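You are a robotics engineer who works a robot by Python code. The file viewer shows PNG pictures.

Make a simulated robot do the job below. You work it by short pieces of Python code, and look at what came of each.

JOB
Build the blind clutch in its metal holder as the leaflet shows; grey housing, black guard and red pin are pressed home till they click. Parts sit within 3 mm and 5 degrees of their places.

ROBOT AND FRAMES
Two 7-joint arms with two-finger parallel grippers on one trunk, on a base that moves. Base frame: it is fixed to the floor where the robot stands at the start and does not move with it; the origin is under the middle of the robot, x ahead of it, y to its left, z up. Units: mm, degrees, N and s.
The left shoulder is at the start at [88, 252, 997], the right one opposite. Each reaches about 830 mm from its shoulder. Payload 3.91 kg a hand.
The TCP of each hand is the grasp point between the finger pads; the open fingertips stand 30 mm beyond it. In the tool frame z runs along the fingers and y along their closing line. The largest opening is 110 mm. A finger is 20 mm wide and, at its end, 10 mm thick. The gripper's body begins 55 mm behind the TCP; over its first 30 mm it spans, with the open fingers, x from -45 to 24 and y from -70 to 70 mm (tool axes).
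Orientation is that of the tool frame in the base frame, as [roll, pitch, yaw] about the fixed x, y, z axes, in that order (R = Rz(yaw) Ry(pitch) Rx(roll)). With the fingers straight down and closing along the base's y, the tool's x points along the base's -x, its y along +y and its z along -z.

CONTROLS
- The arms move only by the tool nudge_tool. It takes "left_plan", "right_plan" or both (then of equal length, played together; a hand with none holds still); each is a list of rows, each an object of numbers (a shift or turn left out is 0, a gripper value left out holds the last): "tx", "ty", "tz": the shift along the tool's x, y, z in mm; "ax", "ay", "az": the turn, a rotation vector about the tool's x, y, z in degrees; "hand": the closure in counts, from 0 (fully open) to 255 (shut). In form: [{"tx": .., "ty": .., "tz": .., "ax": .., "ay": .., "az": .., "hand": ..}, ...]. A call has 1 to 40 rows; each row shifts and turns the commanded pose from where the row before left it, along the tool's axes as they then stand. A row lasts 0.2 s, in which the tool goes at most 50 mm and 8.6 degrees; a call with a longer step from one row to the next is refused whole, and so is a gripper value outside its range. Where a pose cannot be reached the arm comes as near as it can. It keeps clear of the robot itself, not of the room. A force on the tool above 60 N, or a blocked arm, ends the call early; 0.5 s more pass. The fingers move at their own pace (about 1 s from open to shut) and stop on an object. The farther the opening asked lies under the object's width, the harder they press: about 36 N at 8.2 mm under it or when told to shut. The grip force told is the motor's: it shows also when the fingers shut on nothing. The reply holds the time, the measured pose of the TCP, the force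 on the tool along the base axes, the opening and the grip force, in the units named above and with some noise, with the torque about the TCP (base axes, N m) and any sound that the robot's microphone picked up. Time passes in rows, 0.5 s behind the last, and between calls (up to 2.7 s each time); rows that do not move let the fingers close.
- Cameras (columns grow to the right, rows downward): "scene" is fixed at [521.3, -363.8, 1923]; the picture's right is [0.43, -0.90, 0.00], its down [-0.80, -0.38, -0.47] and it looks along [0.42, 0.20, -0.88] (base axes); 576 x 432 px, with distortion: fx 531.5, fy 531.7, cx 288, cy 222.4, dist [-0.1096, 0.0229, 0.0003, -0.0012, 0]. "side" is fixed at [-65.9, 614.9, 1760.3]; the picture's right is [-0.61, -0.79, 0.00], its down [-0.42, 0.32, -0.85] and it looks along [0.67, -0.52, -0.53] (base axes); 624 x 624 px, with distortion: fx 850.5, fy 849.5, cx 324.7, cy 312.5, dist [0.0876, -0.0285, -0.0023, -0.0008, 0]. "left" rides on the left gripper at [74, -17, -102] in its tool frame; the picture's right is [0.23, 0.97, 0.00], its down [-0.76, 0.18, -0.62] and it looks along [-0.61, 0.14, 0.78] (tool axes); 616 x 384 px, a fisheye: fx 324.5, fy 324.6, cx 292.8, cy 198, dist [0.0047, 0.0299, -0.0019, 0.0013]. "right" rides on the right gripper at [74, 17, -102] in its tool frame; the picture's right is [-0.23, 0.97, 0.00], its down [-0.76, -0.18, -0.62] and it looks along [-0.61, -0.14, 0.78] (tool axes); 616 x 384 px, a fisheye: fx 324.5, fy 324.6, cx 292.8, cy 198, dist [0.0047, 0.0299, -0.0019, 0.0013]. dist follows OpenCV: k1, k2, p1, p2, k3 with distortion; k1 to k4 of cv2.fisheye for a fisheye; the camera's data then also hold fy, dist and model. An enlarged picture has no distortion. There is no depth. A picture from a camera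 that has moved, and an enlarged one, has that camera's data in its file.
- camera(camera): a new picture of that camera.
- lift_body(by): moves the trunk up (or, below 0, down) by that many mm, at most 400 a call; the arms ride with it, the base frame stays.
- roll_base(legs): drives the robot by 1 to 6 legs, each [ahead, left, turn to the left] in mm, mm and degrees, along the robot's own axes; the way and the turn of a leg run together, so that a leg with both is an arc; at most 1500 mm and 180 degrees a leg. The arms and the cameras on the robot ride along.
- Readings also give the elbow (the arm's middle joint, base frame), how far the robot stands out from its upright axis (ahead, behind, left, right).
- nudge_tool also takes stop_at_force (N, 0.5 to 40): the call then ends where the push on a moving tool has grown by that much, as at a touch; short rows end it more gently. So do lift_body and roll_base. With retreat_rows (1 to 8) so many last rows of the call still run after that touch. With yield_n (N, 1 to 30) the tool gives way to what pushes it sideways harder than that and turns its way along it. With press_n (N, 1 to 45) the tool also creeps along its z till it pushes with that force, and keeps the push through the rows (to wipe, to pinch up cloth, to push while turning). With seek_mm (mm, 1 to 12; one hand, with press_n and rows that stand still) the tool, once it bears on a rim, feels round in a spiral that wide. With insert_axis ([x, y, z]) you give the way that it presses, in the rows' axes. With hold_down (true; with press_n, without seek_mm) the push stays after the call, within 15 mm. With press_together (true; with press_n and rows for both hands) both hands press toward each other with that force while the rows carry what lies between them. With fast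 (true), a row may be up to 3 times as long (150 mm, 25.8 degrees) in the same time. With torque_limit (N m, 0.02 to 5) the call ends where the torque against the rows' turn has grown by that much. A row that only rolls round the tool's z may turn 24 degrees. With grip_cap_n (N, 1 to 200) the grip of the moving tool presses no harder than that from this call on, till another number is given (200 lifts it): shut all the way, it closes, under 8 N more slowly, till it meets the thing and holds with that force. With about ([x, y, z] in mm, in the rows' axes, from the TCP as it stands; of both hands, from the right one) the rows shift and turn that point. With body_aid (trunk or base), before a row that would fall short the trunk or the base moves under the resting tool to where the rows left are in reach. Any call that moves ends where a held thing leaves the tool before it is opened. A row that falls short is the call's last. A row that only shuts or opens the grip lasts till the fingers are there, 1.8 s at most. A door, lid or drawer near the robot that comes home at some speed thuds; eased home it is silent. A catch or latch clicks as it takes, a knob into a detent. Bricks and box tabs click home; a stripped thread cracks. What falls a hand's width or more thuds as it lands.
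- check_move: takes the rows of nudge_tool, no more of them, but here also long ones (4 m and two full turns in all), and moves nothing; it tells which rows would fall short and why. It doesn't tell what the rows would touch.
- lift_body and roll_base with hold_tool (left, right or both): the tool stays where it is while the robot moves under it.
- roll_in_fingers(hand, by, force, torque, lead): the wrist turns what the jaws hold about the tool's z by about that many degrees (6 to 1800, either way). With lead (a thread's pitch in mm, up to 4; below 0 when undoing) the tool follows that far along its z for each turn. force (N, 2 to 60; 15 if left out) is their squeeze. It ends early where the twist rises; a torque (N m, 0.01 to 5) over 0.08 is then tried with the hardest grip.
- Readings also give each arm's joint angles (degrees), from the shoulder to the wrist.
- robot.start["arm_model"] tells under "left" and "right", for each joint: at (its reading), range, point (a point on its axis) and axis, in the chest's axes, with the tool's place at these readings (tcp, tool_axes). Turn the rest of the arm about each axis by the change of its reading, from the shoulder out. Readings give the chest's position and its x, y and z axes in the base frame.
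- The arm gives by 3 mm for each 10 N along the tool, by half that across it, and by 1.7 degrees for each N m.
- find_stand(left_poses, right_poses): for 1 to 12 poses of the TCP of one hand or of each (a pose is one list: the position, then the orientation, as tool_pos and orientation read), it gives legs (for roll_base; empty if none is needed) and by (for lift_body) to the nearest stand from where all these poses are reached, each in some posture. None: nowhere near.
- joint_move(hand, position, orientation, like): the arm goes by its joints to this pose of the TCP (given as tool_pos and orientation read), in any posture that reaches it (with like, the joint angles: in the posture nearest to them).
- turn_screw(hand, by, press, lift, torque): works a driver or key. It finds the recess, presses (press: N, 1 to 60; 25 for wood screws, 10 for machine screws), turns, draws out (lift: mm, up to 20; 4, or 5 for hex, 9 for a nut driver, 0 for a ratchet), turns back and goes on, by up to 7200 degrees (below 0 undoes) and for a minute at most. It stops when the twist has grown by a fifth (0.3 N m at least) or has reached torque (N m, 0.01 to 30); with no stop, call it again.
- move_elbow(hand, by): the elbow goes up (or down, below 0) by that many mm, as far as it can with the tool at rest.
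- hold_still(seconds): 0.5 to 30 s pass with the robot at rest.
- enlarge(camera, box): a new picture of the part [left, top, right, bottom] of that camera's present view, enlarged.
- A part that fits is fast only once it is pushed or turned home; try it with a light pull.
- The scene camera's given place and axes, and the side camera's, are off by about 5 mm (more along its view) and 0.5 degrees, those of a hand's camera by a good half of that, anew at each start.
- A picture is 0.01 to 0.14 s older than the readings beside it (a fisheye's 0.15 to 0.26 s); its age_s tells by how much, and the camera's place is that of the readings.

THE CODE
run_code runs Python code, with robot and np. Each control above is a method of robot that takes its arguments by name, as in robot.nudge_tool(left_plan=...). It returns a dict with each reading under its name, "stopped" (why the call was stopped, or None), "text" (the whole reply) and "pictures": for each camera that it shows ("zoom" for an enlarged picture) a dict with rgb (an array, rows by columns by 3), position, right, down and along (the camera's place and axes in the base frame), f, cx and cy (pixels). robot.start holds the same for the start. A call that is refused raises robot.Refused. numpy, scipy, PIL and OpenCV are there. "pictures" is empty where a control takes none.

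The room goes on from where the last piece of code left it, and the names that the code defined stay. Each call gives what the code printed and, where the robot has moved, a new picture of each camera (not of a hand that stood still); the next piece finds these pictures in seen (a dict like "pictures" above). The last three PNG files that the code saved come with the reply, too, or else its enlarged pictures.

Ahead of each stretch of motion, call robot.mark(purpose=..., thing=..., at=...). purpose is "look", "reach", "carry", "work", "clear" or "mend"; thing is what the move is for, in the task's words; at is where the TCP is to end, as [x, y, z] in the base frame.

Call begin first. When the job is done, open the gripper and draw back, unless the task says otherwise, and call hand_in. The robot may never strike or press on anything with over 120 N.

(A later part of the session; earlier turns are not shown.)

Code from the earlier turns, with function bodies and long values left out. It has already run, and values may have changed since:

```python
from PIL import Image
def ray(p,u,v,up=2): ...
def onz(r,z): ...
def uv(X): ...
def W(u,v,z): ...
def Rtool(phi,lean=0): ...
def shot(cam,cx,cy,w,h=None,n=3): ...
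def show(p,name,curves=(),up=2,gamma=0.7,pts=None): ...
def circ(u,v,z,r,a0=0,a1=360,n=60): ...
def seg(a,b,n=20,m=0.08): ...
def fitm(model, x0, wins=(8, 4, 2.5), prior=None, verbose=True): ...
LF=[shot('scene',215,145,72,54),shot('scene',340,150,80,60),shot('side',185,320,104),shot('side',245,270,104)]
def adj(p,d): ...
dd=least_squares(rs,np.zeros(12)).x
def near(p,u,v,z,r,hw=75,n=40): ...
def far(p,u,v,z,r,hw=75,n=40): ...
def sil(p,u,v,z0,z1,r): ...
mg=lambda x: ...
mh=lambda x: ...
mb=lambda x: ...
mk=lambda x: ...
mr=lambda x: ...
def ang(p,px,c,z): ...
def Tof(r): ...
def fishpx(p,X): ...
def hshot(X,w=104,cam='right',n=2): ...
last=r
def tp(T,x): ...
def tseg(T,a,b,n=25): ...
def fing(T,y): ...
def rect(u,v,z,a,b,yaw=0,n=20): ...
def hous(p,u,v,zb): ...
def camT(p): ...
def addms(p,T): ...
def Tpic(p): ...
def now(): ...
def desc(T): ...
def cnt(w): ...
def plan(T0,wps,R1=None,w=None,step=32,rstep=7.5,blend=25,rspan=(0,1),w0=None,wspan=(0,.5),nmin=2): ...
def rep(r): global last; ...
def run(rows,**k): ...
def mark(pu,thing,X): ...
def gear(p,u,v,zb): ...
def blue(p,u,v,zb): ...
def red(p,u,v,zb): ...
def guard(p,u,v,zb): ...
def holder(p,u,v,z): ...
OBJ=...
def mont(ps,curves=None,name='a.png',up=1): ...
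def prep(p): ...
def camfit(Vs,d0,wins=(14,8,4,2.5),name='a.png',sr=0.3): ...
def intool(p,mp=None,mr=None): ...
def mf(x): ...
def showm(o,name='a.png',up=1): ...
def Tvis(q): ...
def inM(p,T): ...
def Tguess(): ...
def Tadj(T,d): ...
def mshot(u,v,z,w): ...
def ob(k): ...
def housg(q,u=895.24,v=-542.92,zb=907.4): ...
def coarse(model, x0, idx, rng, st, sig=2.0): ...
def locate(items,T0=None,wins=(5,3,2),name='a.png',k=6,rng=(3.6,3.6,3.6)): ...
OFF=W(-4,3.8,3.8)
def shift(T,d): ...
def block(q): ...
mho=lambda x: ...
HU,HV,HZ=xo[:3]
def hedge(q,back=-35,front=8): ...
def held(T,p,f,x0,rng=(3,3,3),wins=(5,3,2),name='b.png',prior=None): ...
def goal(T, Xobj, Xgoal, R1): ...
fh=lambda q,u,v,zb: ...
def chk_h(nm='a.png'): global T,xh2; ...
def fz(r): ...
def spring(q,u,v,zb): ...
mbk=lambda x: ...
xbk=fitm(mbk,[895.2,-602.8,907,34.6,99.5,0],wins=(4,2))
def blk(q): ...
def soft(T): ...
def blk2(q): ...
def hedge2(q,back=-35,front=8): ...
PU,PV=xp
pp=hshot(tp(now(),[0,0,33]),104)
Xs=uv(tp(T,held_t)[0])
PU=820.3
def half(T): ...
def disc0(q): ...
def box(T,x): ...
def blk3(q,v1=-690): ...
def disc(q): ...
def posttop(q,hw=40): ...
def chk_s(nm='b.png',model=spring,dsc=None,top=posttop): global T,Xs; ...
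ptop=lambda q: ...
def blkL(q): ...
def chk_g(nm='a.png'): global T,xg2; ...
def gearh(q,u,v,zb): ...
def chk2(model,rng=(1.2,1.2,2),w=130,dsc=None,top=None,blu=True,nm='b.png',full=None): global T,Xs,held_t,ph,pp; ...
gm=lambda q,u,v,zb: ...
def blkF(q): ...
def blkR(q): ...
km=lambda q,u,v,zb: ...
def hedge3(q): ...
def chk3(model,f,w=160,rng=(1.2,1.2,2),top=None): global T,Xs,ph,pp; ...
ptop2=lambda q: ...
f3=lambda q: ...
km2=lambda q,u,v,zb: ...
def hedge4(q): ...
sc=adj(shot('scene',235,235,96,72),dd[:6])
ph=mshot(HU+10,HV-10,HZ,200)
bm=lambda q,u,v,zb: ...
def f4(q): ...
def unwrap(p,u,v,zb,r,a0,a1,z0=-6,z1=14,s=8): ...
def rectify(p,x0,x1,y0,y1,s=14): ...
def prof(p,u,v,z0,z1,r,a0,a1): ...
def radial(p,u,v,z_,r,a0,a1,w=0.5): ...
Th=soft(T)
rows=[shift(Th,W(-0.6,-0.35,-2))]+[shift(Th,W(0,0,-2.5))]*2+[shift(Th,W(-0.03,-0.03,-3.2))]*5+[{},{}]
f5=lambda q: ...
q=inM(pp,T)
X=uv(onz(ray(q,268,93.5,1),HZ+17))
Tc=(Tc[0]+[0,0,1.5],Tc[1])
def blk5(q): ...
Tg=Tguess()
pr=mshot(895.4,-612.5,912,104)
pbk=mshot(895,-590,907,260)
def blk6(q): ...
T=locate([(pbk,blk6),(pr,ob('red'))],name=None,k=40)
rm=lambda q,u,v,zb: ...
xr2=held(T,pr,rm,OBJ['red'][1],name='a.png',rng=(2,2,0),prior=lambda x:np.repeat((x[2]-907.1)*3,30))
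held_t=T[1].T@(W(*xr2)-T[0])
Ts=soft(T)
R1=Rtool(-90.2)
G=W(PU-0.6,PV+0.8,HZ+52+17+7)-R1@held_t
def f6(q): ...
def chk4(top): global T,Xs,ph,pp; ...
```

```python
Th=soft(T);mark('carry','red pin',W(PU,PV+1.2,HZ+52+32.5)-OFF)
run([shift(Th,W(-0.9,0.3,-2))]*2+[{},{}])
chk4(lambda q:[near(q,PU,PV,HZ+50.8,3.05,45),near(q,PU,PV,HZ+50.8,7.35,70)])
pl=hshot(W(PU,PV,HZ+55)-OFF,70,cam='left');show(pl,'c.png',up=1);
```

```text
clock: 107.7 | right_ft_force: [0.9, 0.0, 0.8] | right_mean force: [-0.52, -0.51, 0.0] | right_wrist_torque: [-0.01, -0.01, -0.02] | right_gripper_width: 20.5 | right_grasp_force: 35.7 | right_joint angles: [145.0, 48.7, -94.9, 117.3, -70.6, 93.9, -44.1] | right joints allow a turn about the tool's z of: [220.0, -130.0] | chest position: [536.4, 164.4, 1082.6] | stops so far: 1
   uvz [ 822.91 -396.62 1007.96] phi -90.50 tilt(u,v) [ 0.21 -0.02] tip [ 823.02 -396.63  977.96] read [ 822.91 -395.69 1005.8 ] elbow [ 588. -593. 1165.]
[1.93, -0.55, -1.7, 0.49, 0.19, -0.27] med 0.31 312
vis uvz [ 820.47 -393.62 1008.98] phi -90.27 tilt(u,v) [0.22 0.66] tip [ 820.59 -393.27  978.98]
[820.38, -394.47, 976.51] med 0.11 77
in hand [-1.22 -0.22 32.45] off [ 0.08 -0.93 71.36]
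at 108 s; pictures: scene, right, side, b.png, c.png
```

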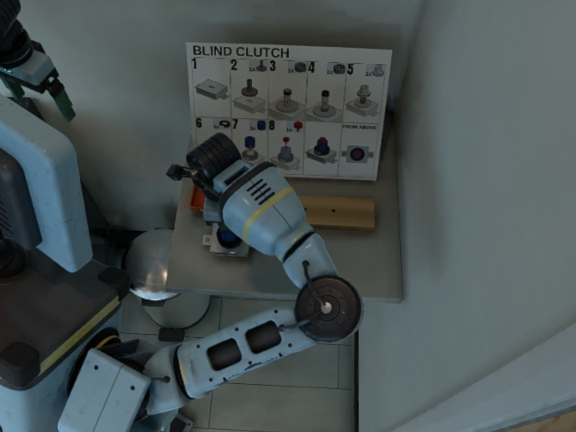

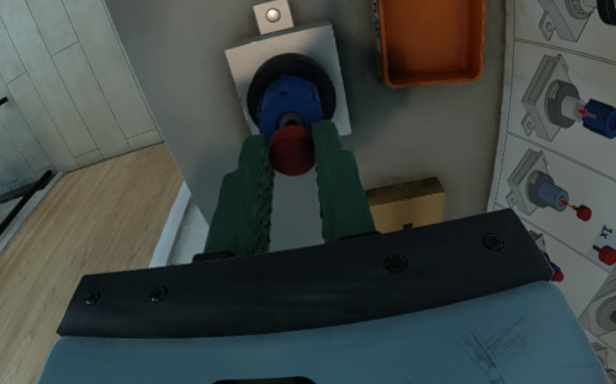

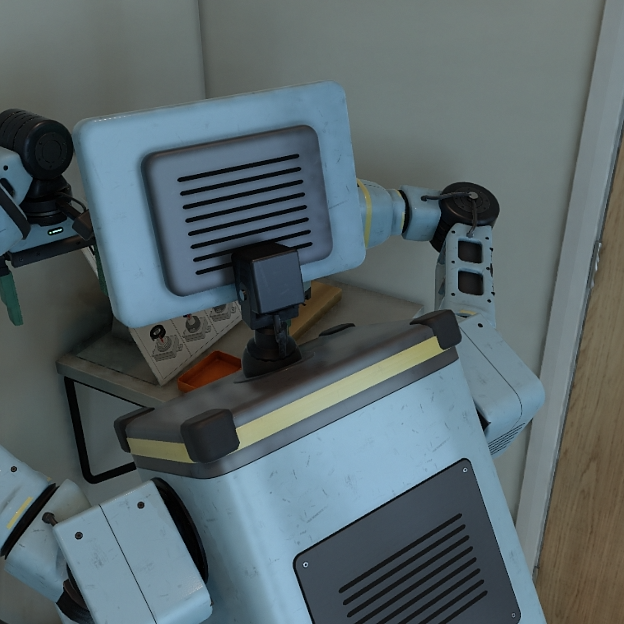

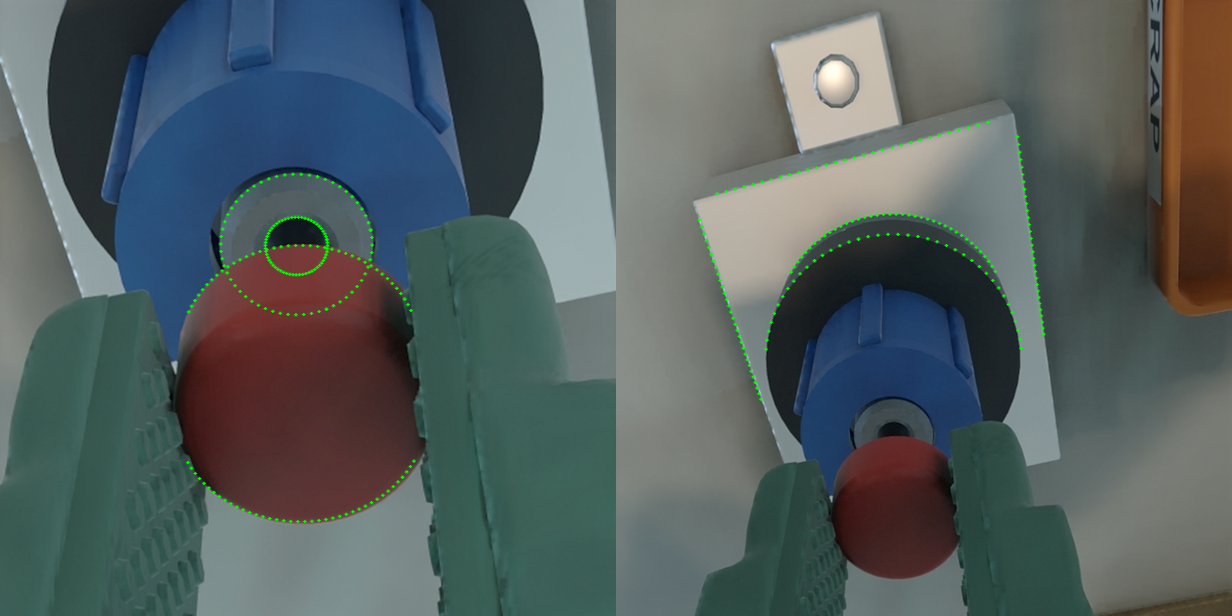

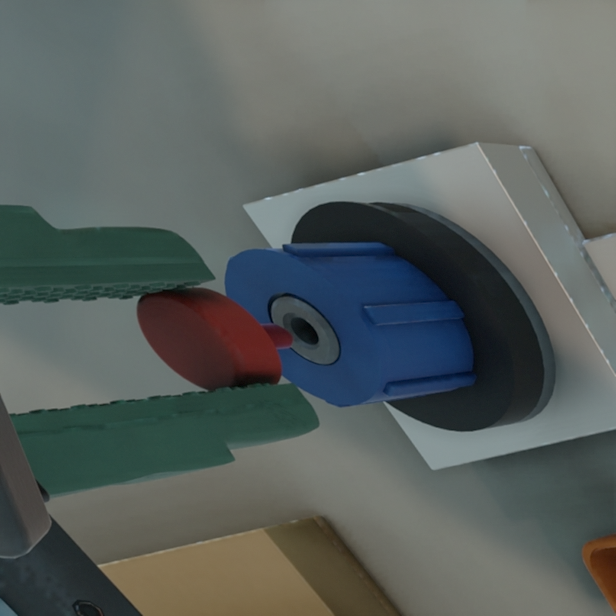

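```python
Th=(T[0],Tguess()[1])
rows=[shift(Th,W(-0.1,0.7,-1.5))]+[shift(Th,W(0,0,-2.2))]*2+[shift(Th,W(-0.05,0,-3.6))]*4+[{},{}]
run(rows,stop_at_force=6)
chk4(None)
pl=hshot(W(PU,PV,HZ+55)-OFF,70,cam='left');show(pl,'c.png',up=1);
```

```text
clock: 109.8 | right_ft_force: [0.8, 0.3, -1.7] | right_wrist_torque: [0.01, -0.01, -0.02] | right_gripper_width: 20.5 | right_grasp_force: 36.4 | right_joint angles: [143.1, 49.0, -95.5, 118.6, -72.5, 92.6, -43.5] | right joints allow a turn about the tool's z of: [220.0, -130.0] | chest position: [536.5, 164.4, 1082.6] | stops so far: 1 | stopped in row 8 (right hand): the force on the tool changed by as much as was asked; the commanded pose now lies on the row's line, as far along as the tool got
   uvz [ 822.49 -397.15  990.06] phi -90.44 tilt(u,v) [0.26 0.05] tip [ 822.63 -397.12  960.06] read [ 823.5  -395.07  990.8 ] elbow [ 591. -599. 1154.]
[0.91, 0.87, -1.42, -0.13, 0.05, -0.28] med 0.25 230
vis uvz [ 820.18 -391.86  992.82] phi -90.25 tilt(u,v) [0.08 0.07] tip [ 820.22 -391.83  962.82]
[820.04, -393.03, 960.36] med 0.11 76
in hand [-1.21 -0.17 32.46] off [-0.26  0.5  55.2 ]
at 110 s; pictures: scene, right, side, b.png, c.png
```

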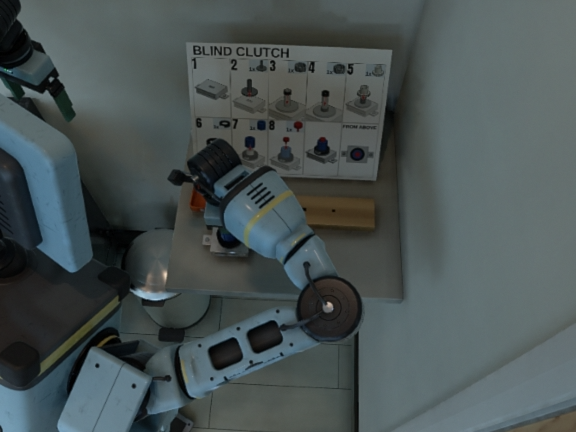

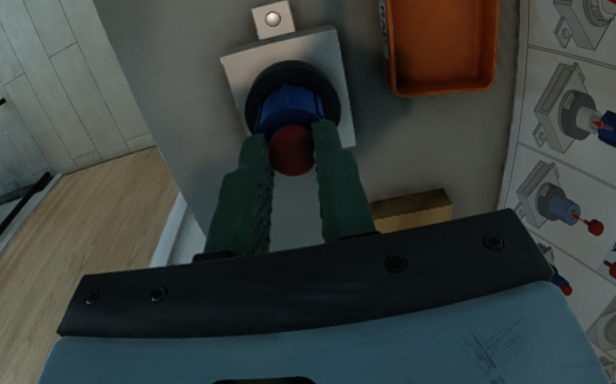

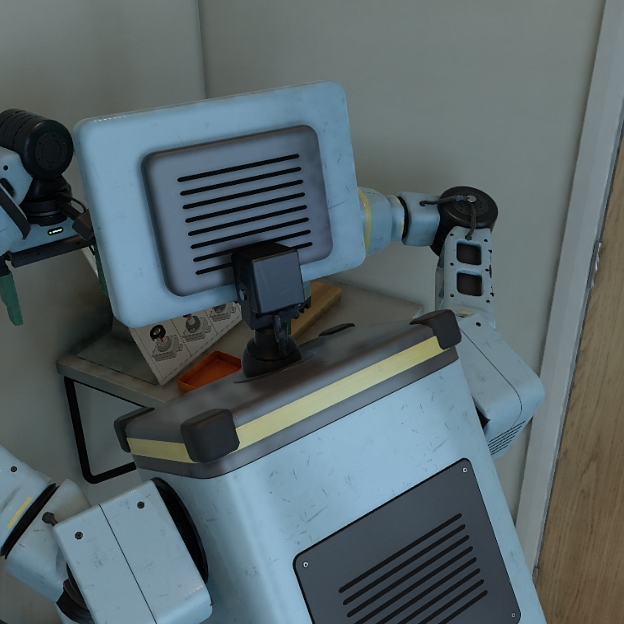

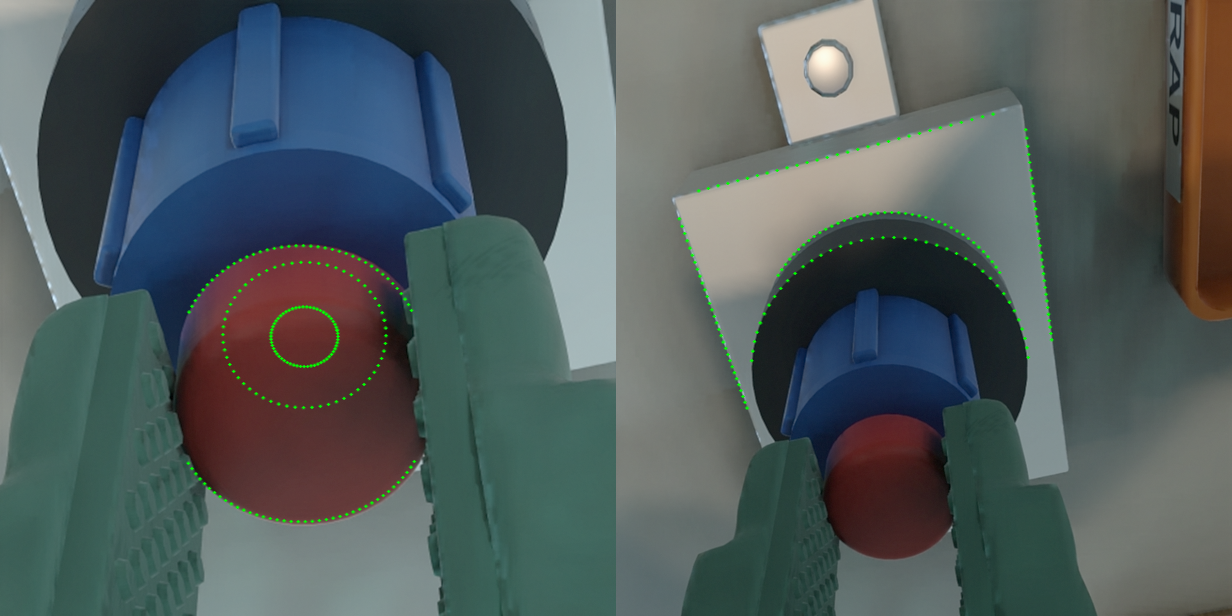

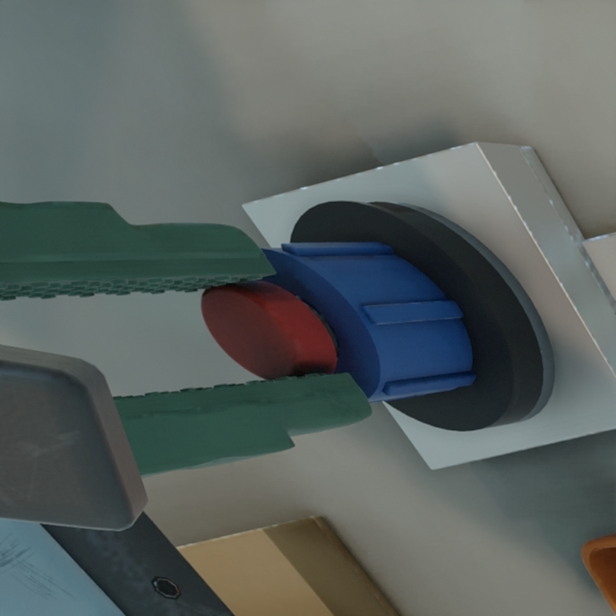

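```python
mark('work','red pin',W(PU,PV+1.2,HZ+52+32.5)-OFF)
r=run([{}]*7,press_n=25)
chk4(None)
```

```text
clock: 111.3 | right_ft_force: [-2.2, -2.9, 26.4] | right_mean force: [-0.76, -2.4, 16.65] | right_wrist_torque: [-0.14, 0.05, -0.02] | right_gripper_width: 20.5 | right_grasp_force: 36.3 | right_joint angles: [142.4, 49.1, -95.4, 119.0, -73.7, 92.1, -43.2] | right joints allow a turn about the tool's z of: [220.0, -130.0] | chest position: [533.8, 165.4, 1082.0] | heard: snap | stops so far: 1
   uvz [ 823.7  -395.41  985.97] phi -90.47 tilt(u,v) [ 0.85 -0.1 ] tip [ 824.14 -395.46  955.98] read [ 823.12 -395.45  985.8 ] elbow [ 589. -598. 1150.]
[0.46, 0.15, -1.28, -0.12, 0.03, -0.22] med 0.23 227
vis uvz [ 819.89 -391.67  988.4 ] phi -90.35 tilt(u,v) [ 0.65 -0.19] tip [ 820.23 -391.77  958.41]
[820.06, -393.0, 955.95] med 0.11 76
in hand [-1.22 -0.19 32.45] off [-0.24  0.53 50.8 ]
at 111 s; pictures: scene, right, side, b.png
```

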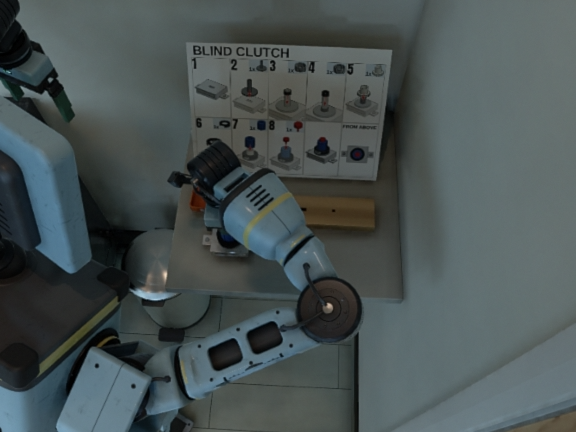

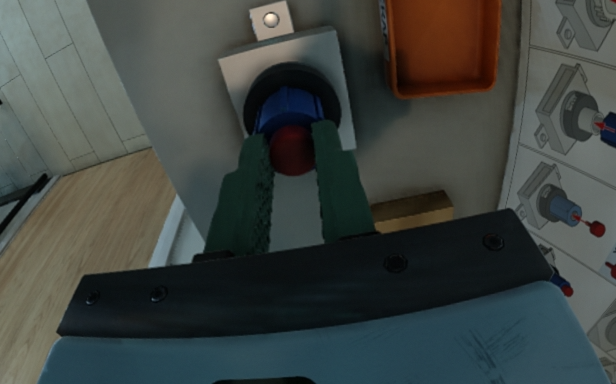

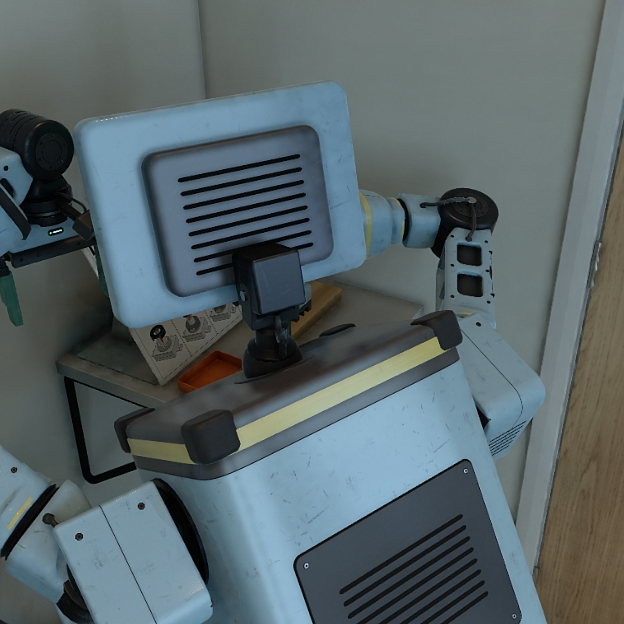

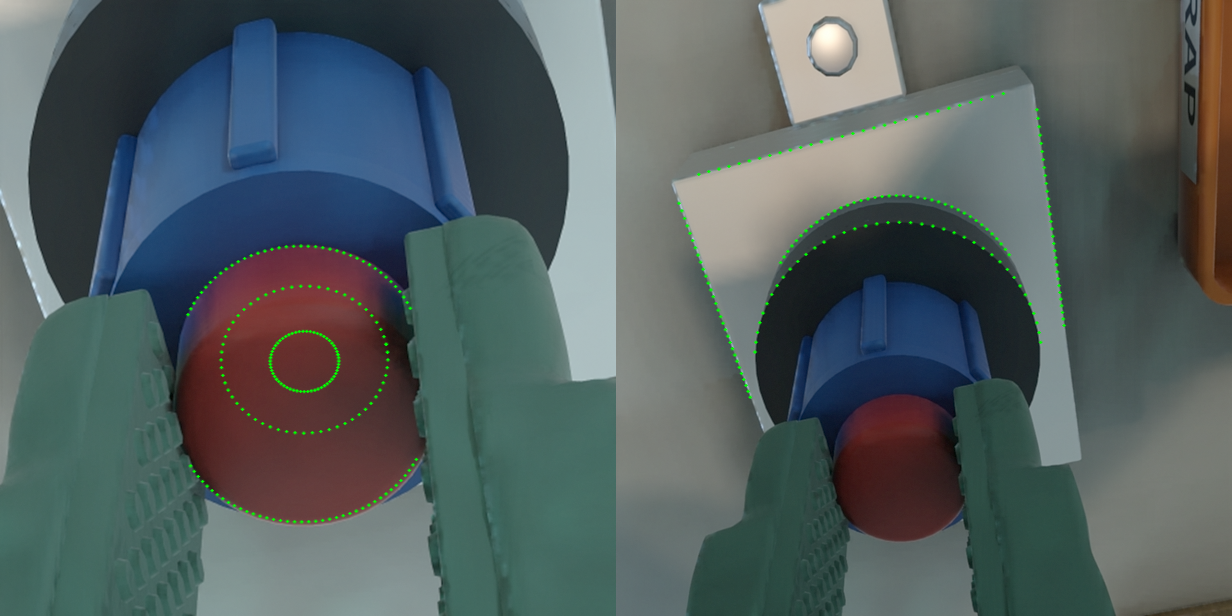

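```python
r=run([{'tz':-4},{'tz':-4},{'tz':-3},{'tz':-1.8},{},{},{}])
if fz(r)>-2.5: r=run([{'tz':-(fz(r)+4)*0.4},{},{},{}])
chk4(None)
```

```text
clock: 112.8 | right_ft_force: [0.7, 0.3, -3.4] | right_mean force: [-0.2, 0.18, -3.09] | right_wrist_torque: [-0.01, 0.03, -0.02] | right_gripper_width: 20.5 | right_grasp_force: 36.2 | right_joint angles: [142.2, 49.1, -95.1, 118.8, -73.2, 92.5, -43.3] | right joints allow a turn about the tool's z of: [220.0, -130.0] | chest position: [534.7, 163.9, 1081.6] | stops so far: 1
   uvz [ 822.39 -396.52  985.02] phi -90.36 tilt(u,v) [0.31 0.22] tip [ 822.56 -396.4   955.02] read [ 823.45 -395.7   986.  ] elbow [ 589. -598. 1150.]
[1.13, 0.93, -0.64, -0.14, 0.06, -0.27] med 0.25 230
vis uvz [ 820.32 -391.9   988.67] phi -90.30 tilt(u,v) [0.1 0.1] tip [ 820.37 -391.84  958.67]
[820.21, -393.09, 956.21] med 0.09 74
in hand [-1.25 -0.16 32.46] off [-0.09  0.44 51.06]
at 113 s; pictures: scene, side, b.png
```

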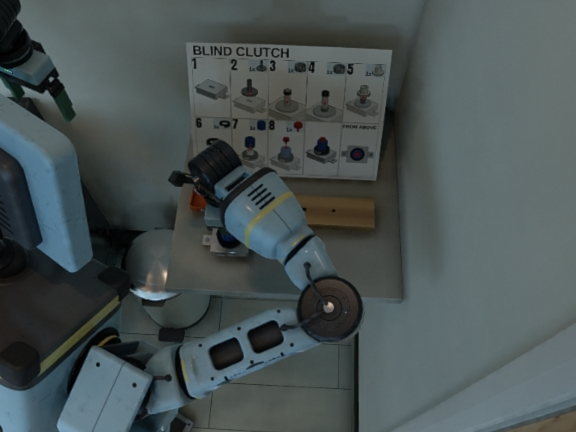

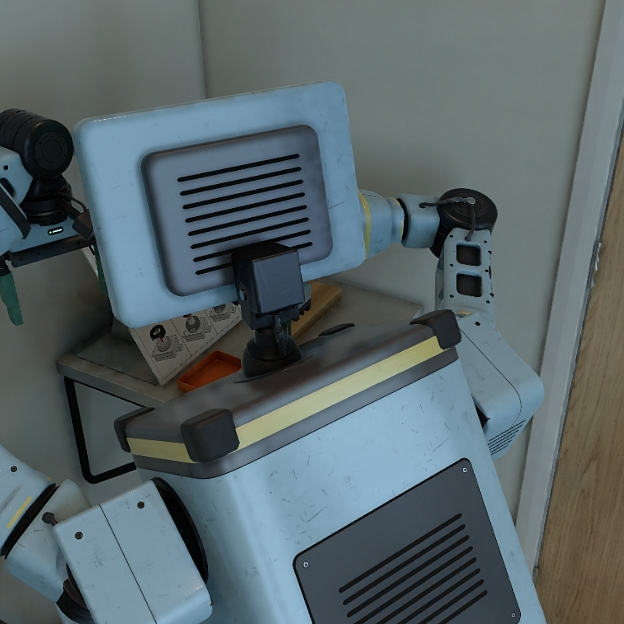

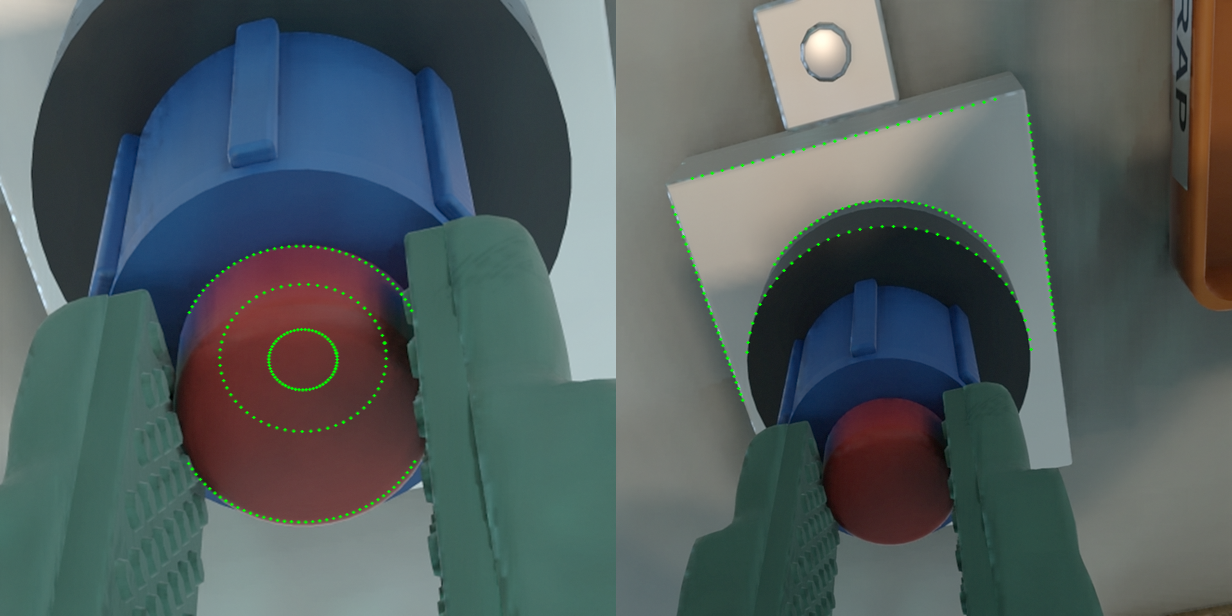

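```python
Tc=(T[0]+[0,0,1.3],soft(T)[1]);G=W(790,-470,1085)
mark('clear','red pin',G-OFF)
run([{'hand':0,'tz':-0.01},{},{}]+plan(Tc,[Tc[0]+[0,0,55],G],None,step=26)+[{},{}])
sc2=adj(shot('scene',235,235,96,72,n=4),dd[:6]);show(sc2,'a.png',up=2,gamma=.55)
ph=mshot(PU,PV,HZ+20,130)
T=locate([(ph,lambda q:hedge2(q,-30,-30)+[near(q,PU,PV,HZ,27.9,55),near(q,PU,PV,HZ+17.3,27.95,110)])],name=None)
q=inM(ph,T)
xb3=held(T,ph,lambda q,u,v,zb:[near(q,u,v,zb+33.1,17.44,130)],[PU,PV,HZ+17.2],name=None,rng=(1.5,1.5,0),prior=lambda x:np.repeat((x[2]-HZ-17.1)*3,30))
print('sleeve off',xb3-[PU,PV,HZ])
print('guard facets',radial(q,PU,PV,HZ+17.3,27.9,175,250),radial(q,PU,PV,HZ+17.3,27.9,-30,40),radial(q,PU,PV,HZ+17.3,27.9,-30,250))
for p_ in (sc,sc2):
    a,g=prof(p_,820.3,-393.55,HZ+8,HZ+13,27.95,140,212);dg=np.gradient(g)
    print('gap edges',a[(a<150)][dg[a<150].argmin()],a[a>200][dg[a>200].argmax()])
pl=hshot(W(PU,PV,HZ+30)-OFF,80,cam='left')
mont([q,pl],None,'b.png')
```

```text
clock: 116.4 | right_ft_force: [-0.6, -0.1, -0.3] | right_mean force: [-0.14, -0.17, -0.36] | right_wrist_torque: [-0.01, 0.03, 0.0] | right_gripper_width: 110.0 | right_grasp_force: 0.0 | right_joint angles: [150.1, 57.7, -89.1, 110.3, -66.2, 107.2, -56.3] | right joints allow a turn about the tool's z of: [230.0, -120.0] | chest position: [534.6, 164.0, 1081.6] | stops so far: 1
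   uvz [ 790.54 -474.02 1082.16] phi -90.37 tilt(u,v) [0.42 0.24] tip [ 790.76 -473.89 1052.16] read [ 791.28 -473.52 1082.6 ] elbow [ 534. -612. 1167.]
[0.6, 3.5, 15.72, -0.02, -0.02, -0.0] med 0.04 33
vis uvz [ 788.83 -466.99 1101.9 ] phi -90.04 tilt(u,v) [0.33 0.24] tip [ 789.   -466.86 1071.9 ]
[818.8, -394.14, 922.25] med 0.0 30
sleeve off [-1.5 -0.6 17.1]
code62:14: RuntimeWarning: invalid value encountered in divide
  d=np.abs(gaussian_filter(np.array(I),(5,0),order=(1,0)))**3;e=(d*rr[:,None]).sum(0)/d.sum(0)
guard facets (24, np.float64(nan), np.float64(nan), '48:', np.float64(nan), np.float64(nan)) (24, np.float64(nan), np.float64(nan), '48:', np.float64(nan), np.float64(nan)) (24, np.float64(nan), np.float64(nan), '48:', np.float64(nan), np.float64(nan))
gap edges 145.7000000000013 205.90000000001498
gap edges 145.7000000000013 205.80000000001496
at 116 s; pictures: scene, right, side, a.png, b.png
```

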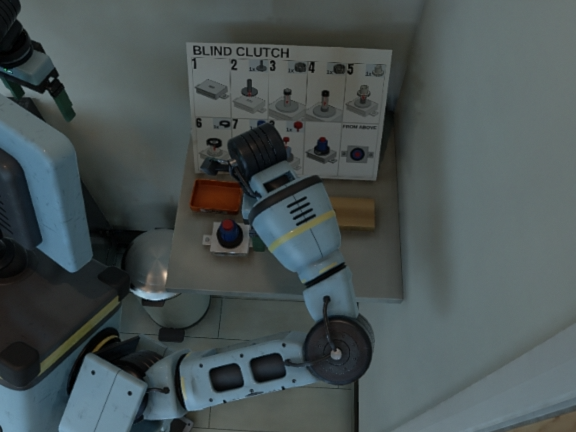

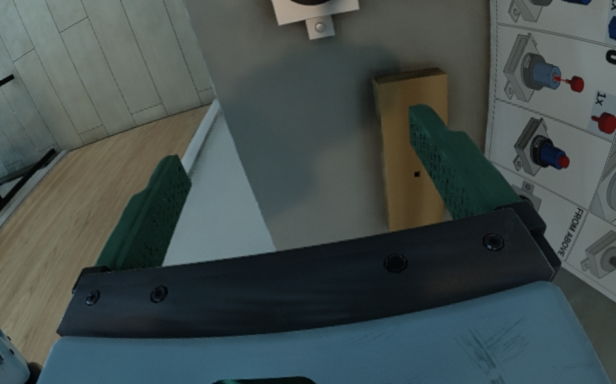

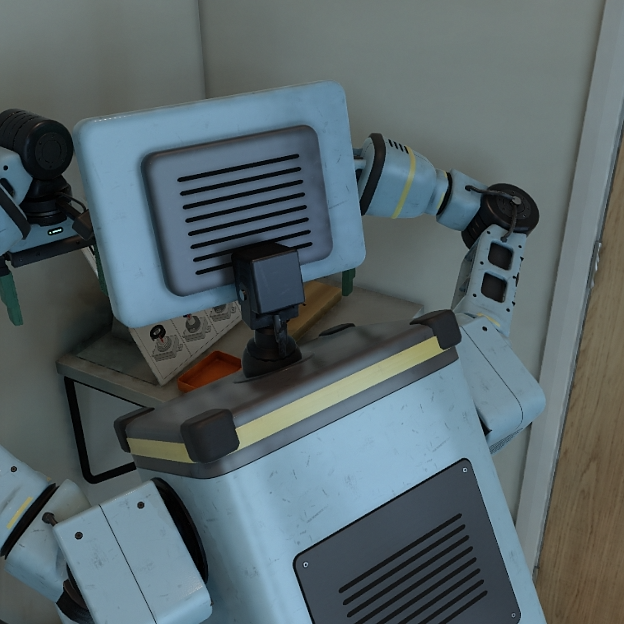

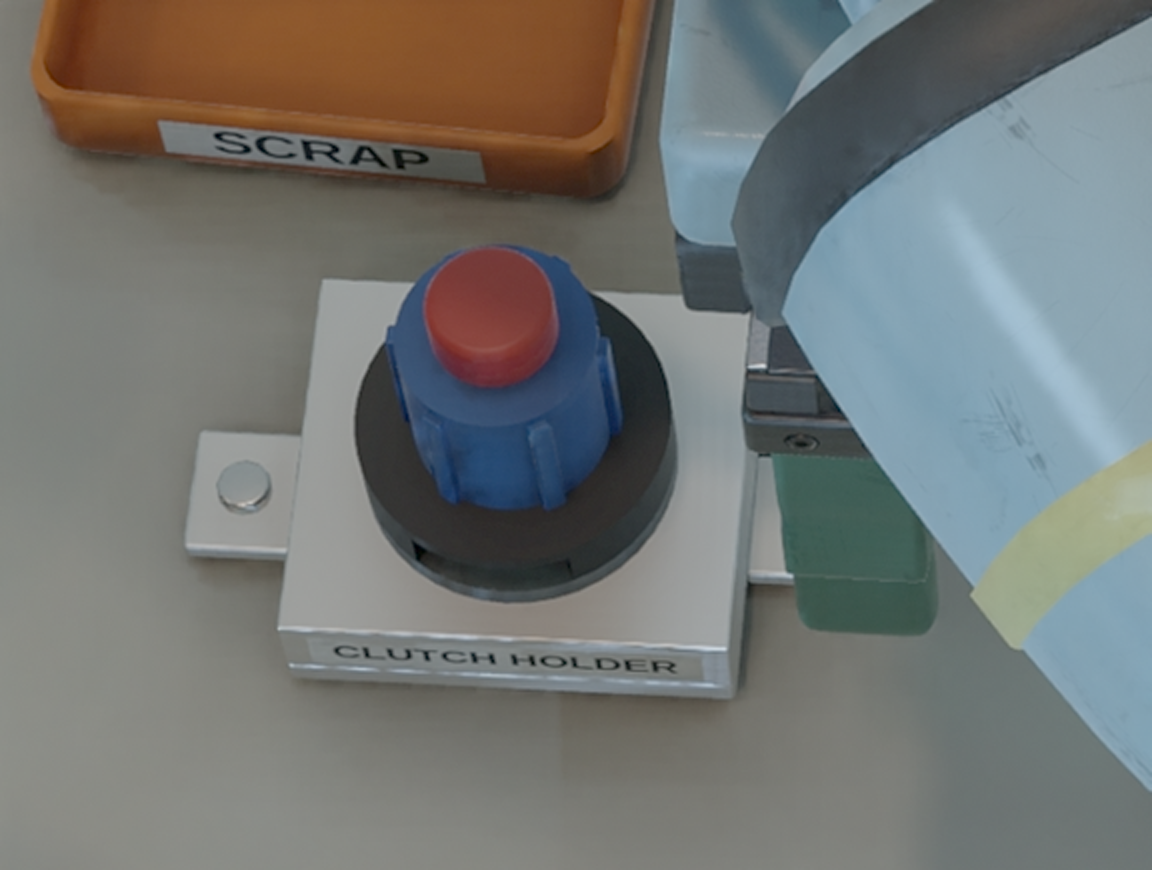

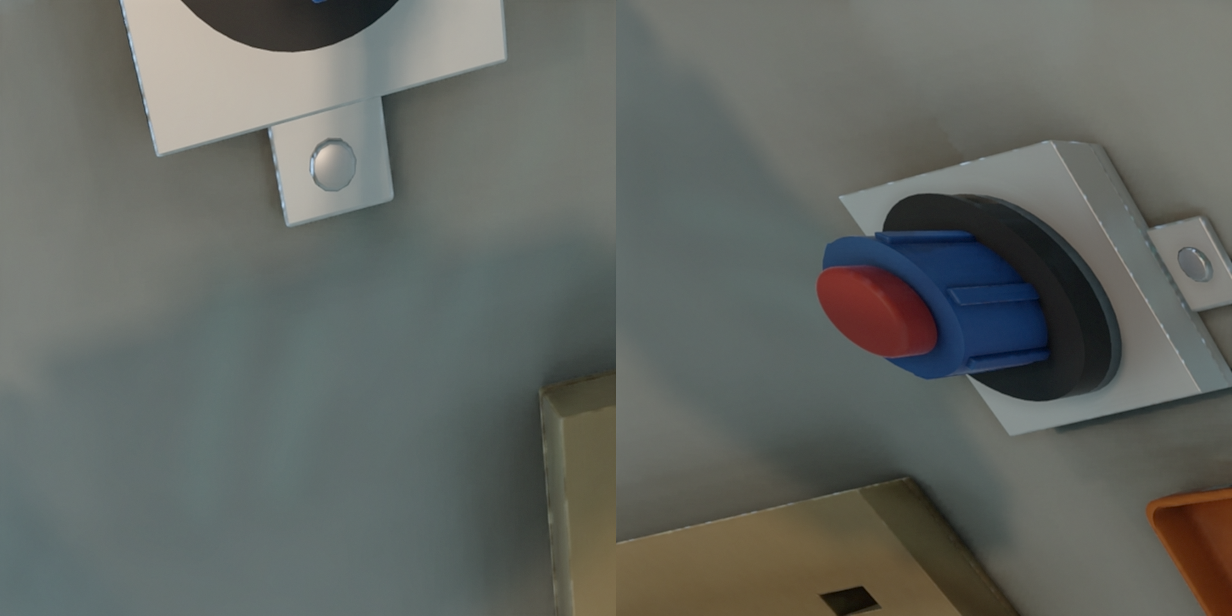

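```python
mb_=lambda x:[(sc2,circ(x[0],x[1],HZ+50.2,17.44,40,80)),(sc2,circ(x[0],x[1],HZ+50.2,17.44,-80,-40)),(sc2,near(sc2,x[0],x[1],HZ+50.2,17.44,60)),(sc2,circ(x[0],x[1],HZ+17.1,17.44,160,200))]
x=fitm(mb_,[PU,PV],wins=(4,2));print('sleeve off',x-[PU,PV],'ribs',ang(sc2,(554,509),x,HZ+17.1),ang(sc2,(449,502),x,HZ+17.1))
mr_=lambda y:[(sc2,c) for c in red(sc2,y[0],y[1],HZ+51.6)]
y=fitm(mr_,[PU,PV],wins=(4,2));print('pin off',y-[PU,PV])
show(sc2,'a.png',[c for p,c in mb_(x)+mr_(y)],up=2);
```

```text
[820.1, -393.71] med 0.24 207
sleeve off [-0.2  -0.18] ribs (np.float64(207.4), np.float64(19.1)) (np.float64(149.8), np.float64(19.2))
[819.99, -393.6] med 0.32 80
pin off [-0.31 -0.06]
at 116 s; pictures: a.png
```

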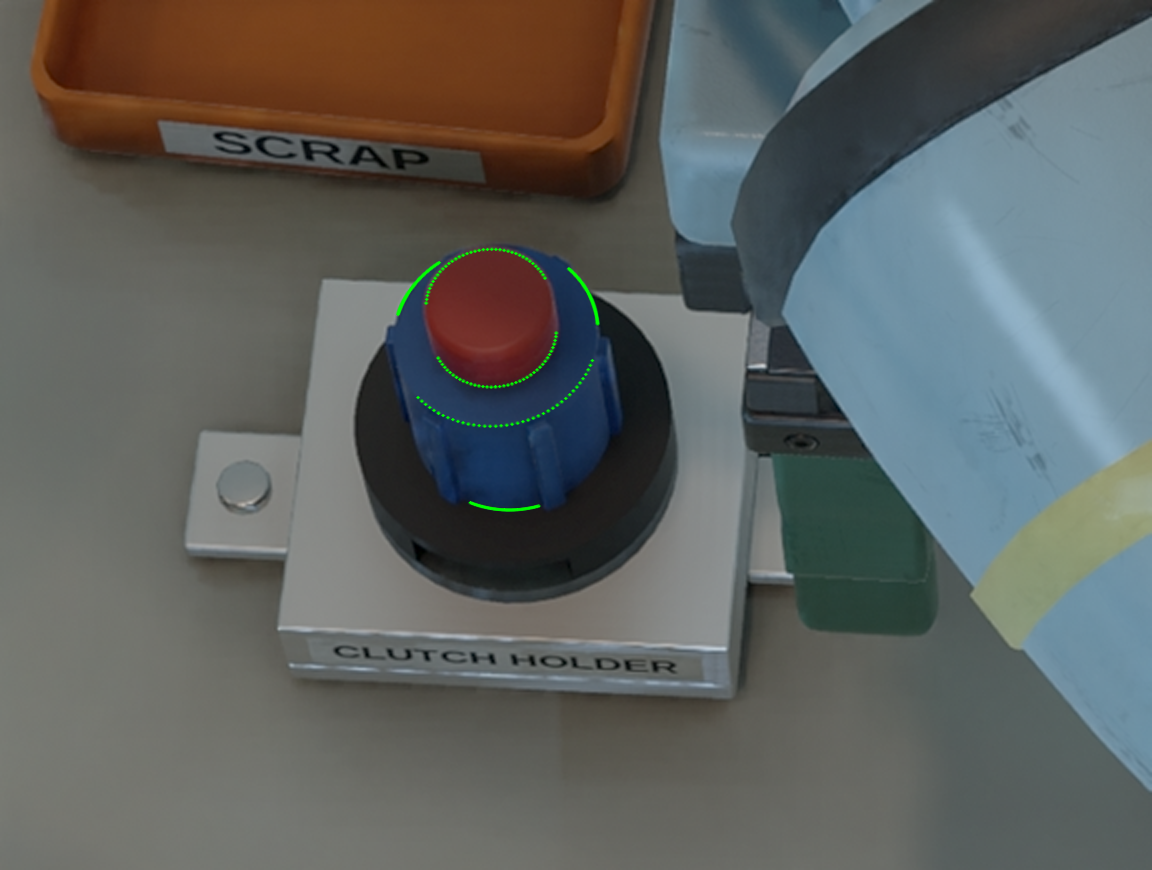

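Request:
hand_in()

```text
Handed in.
```

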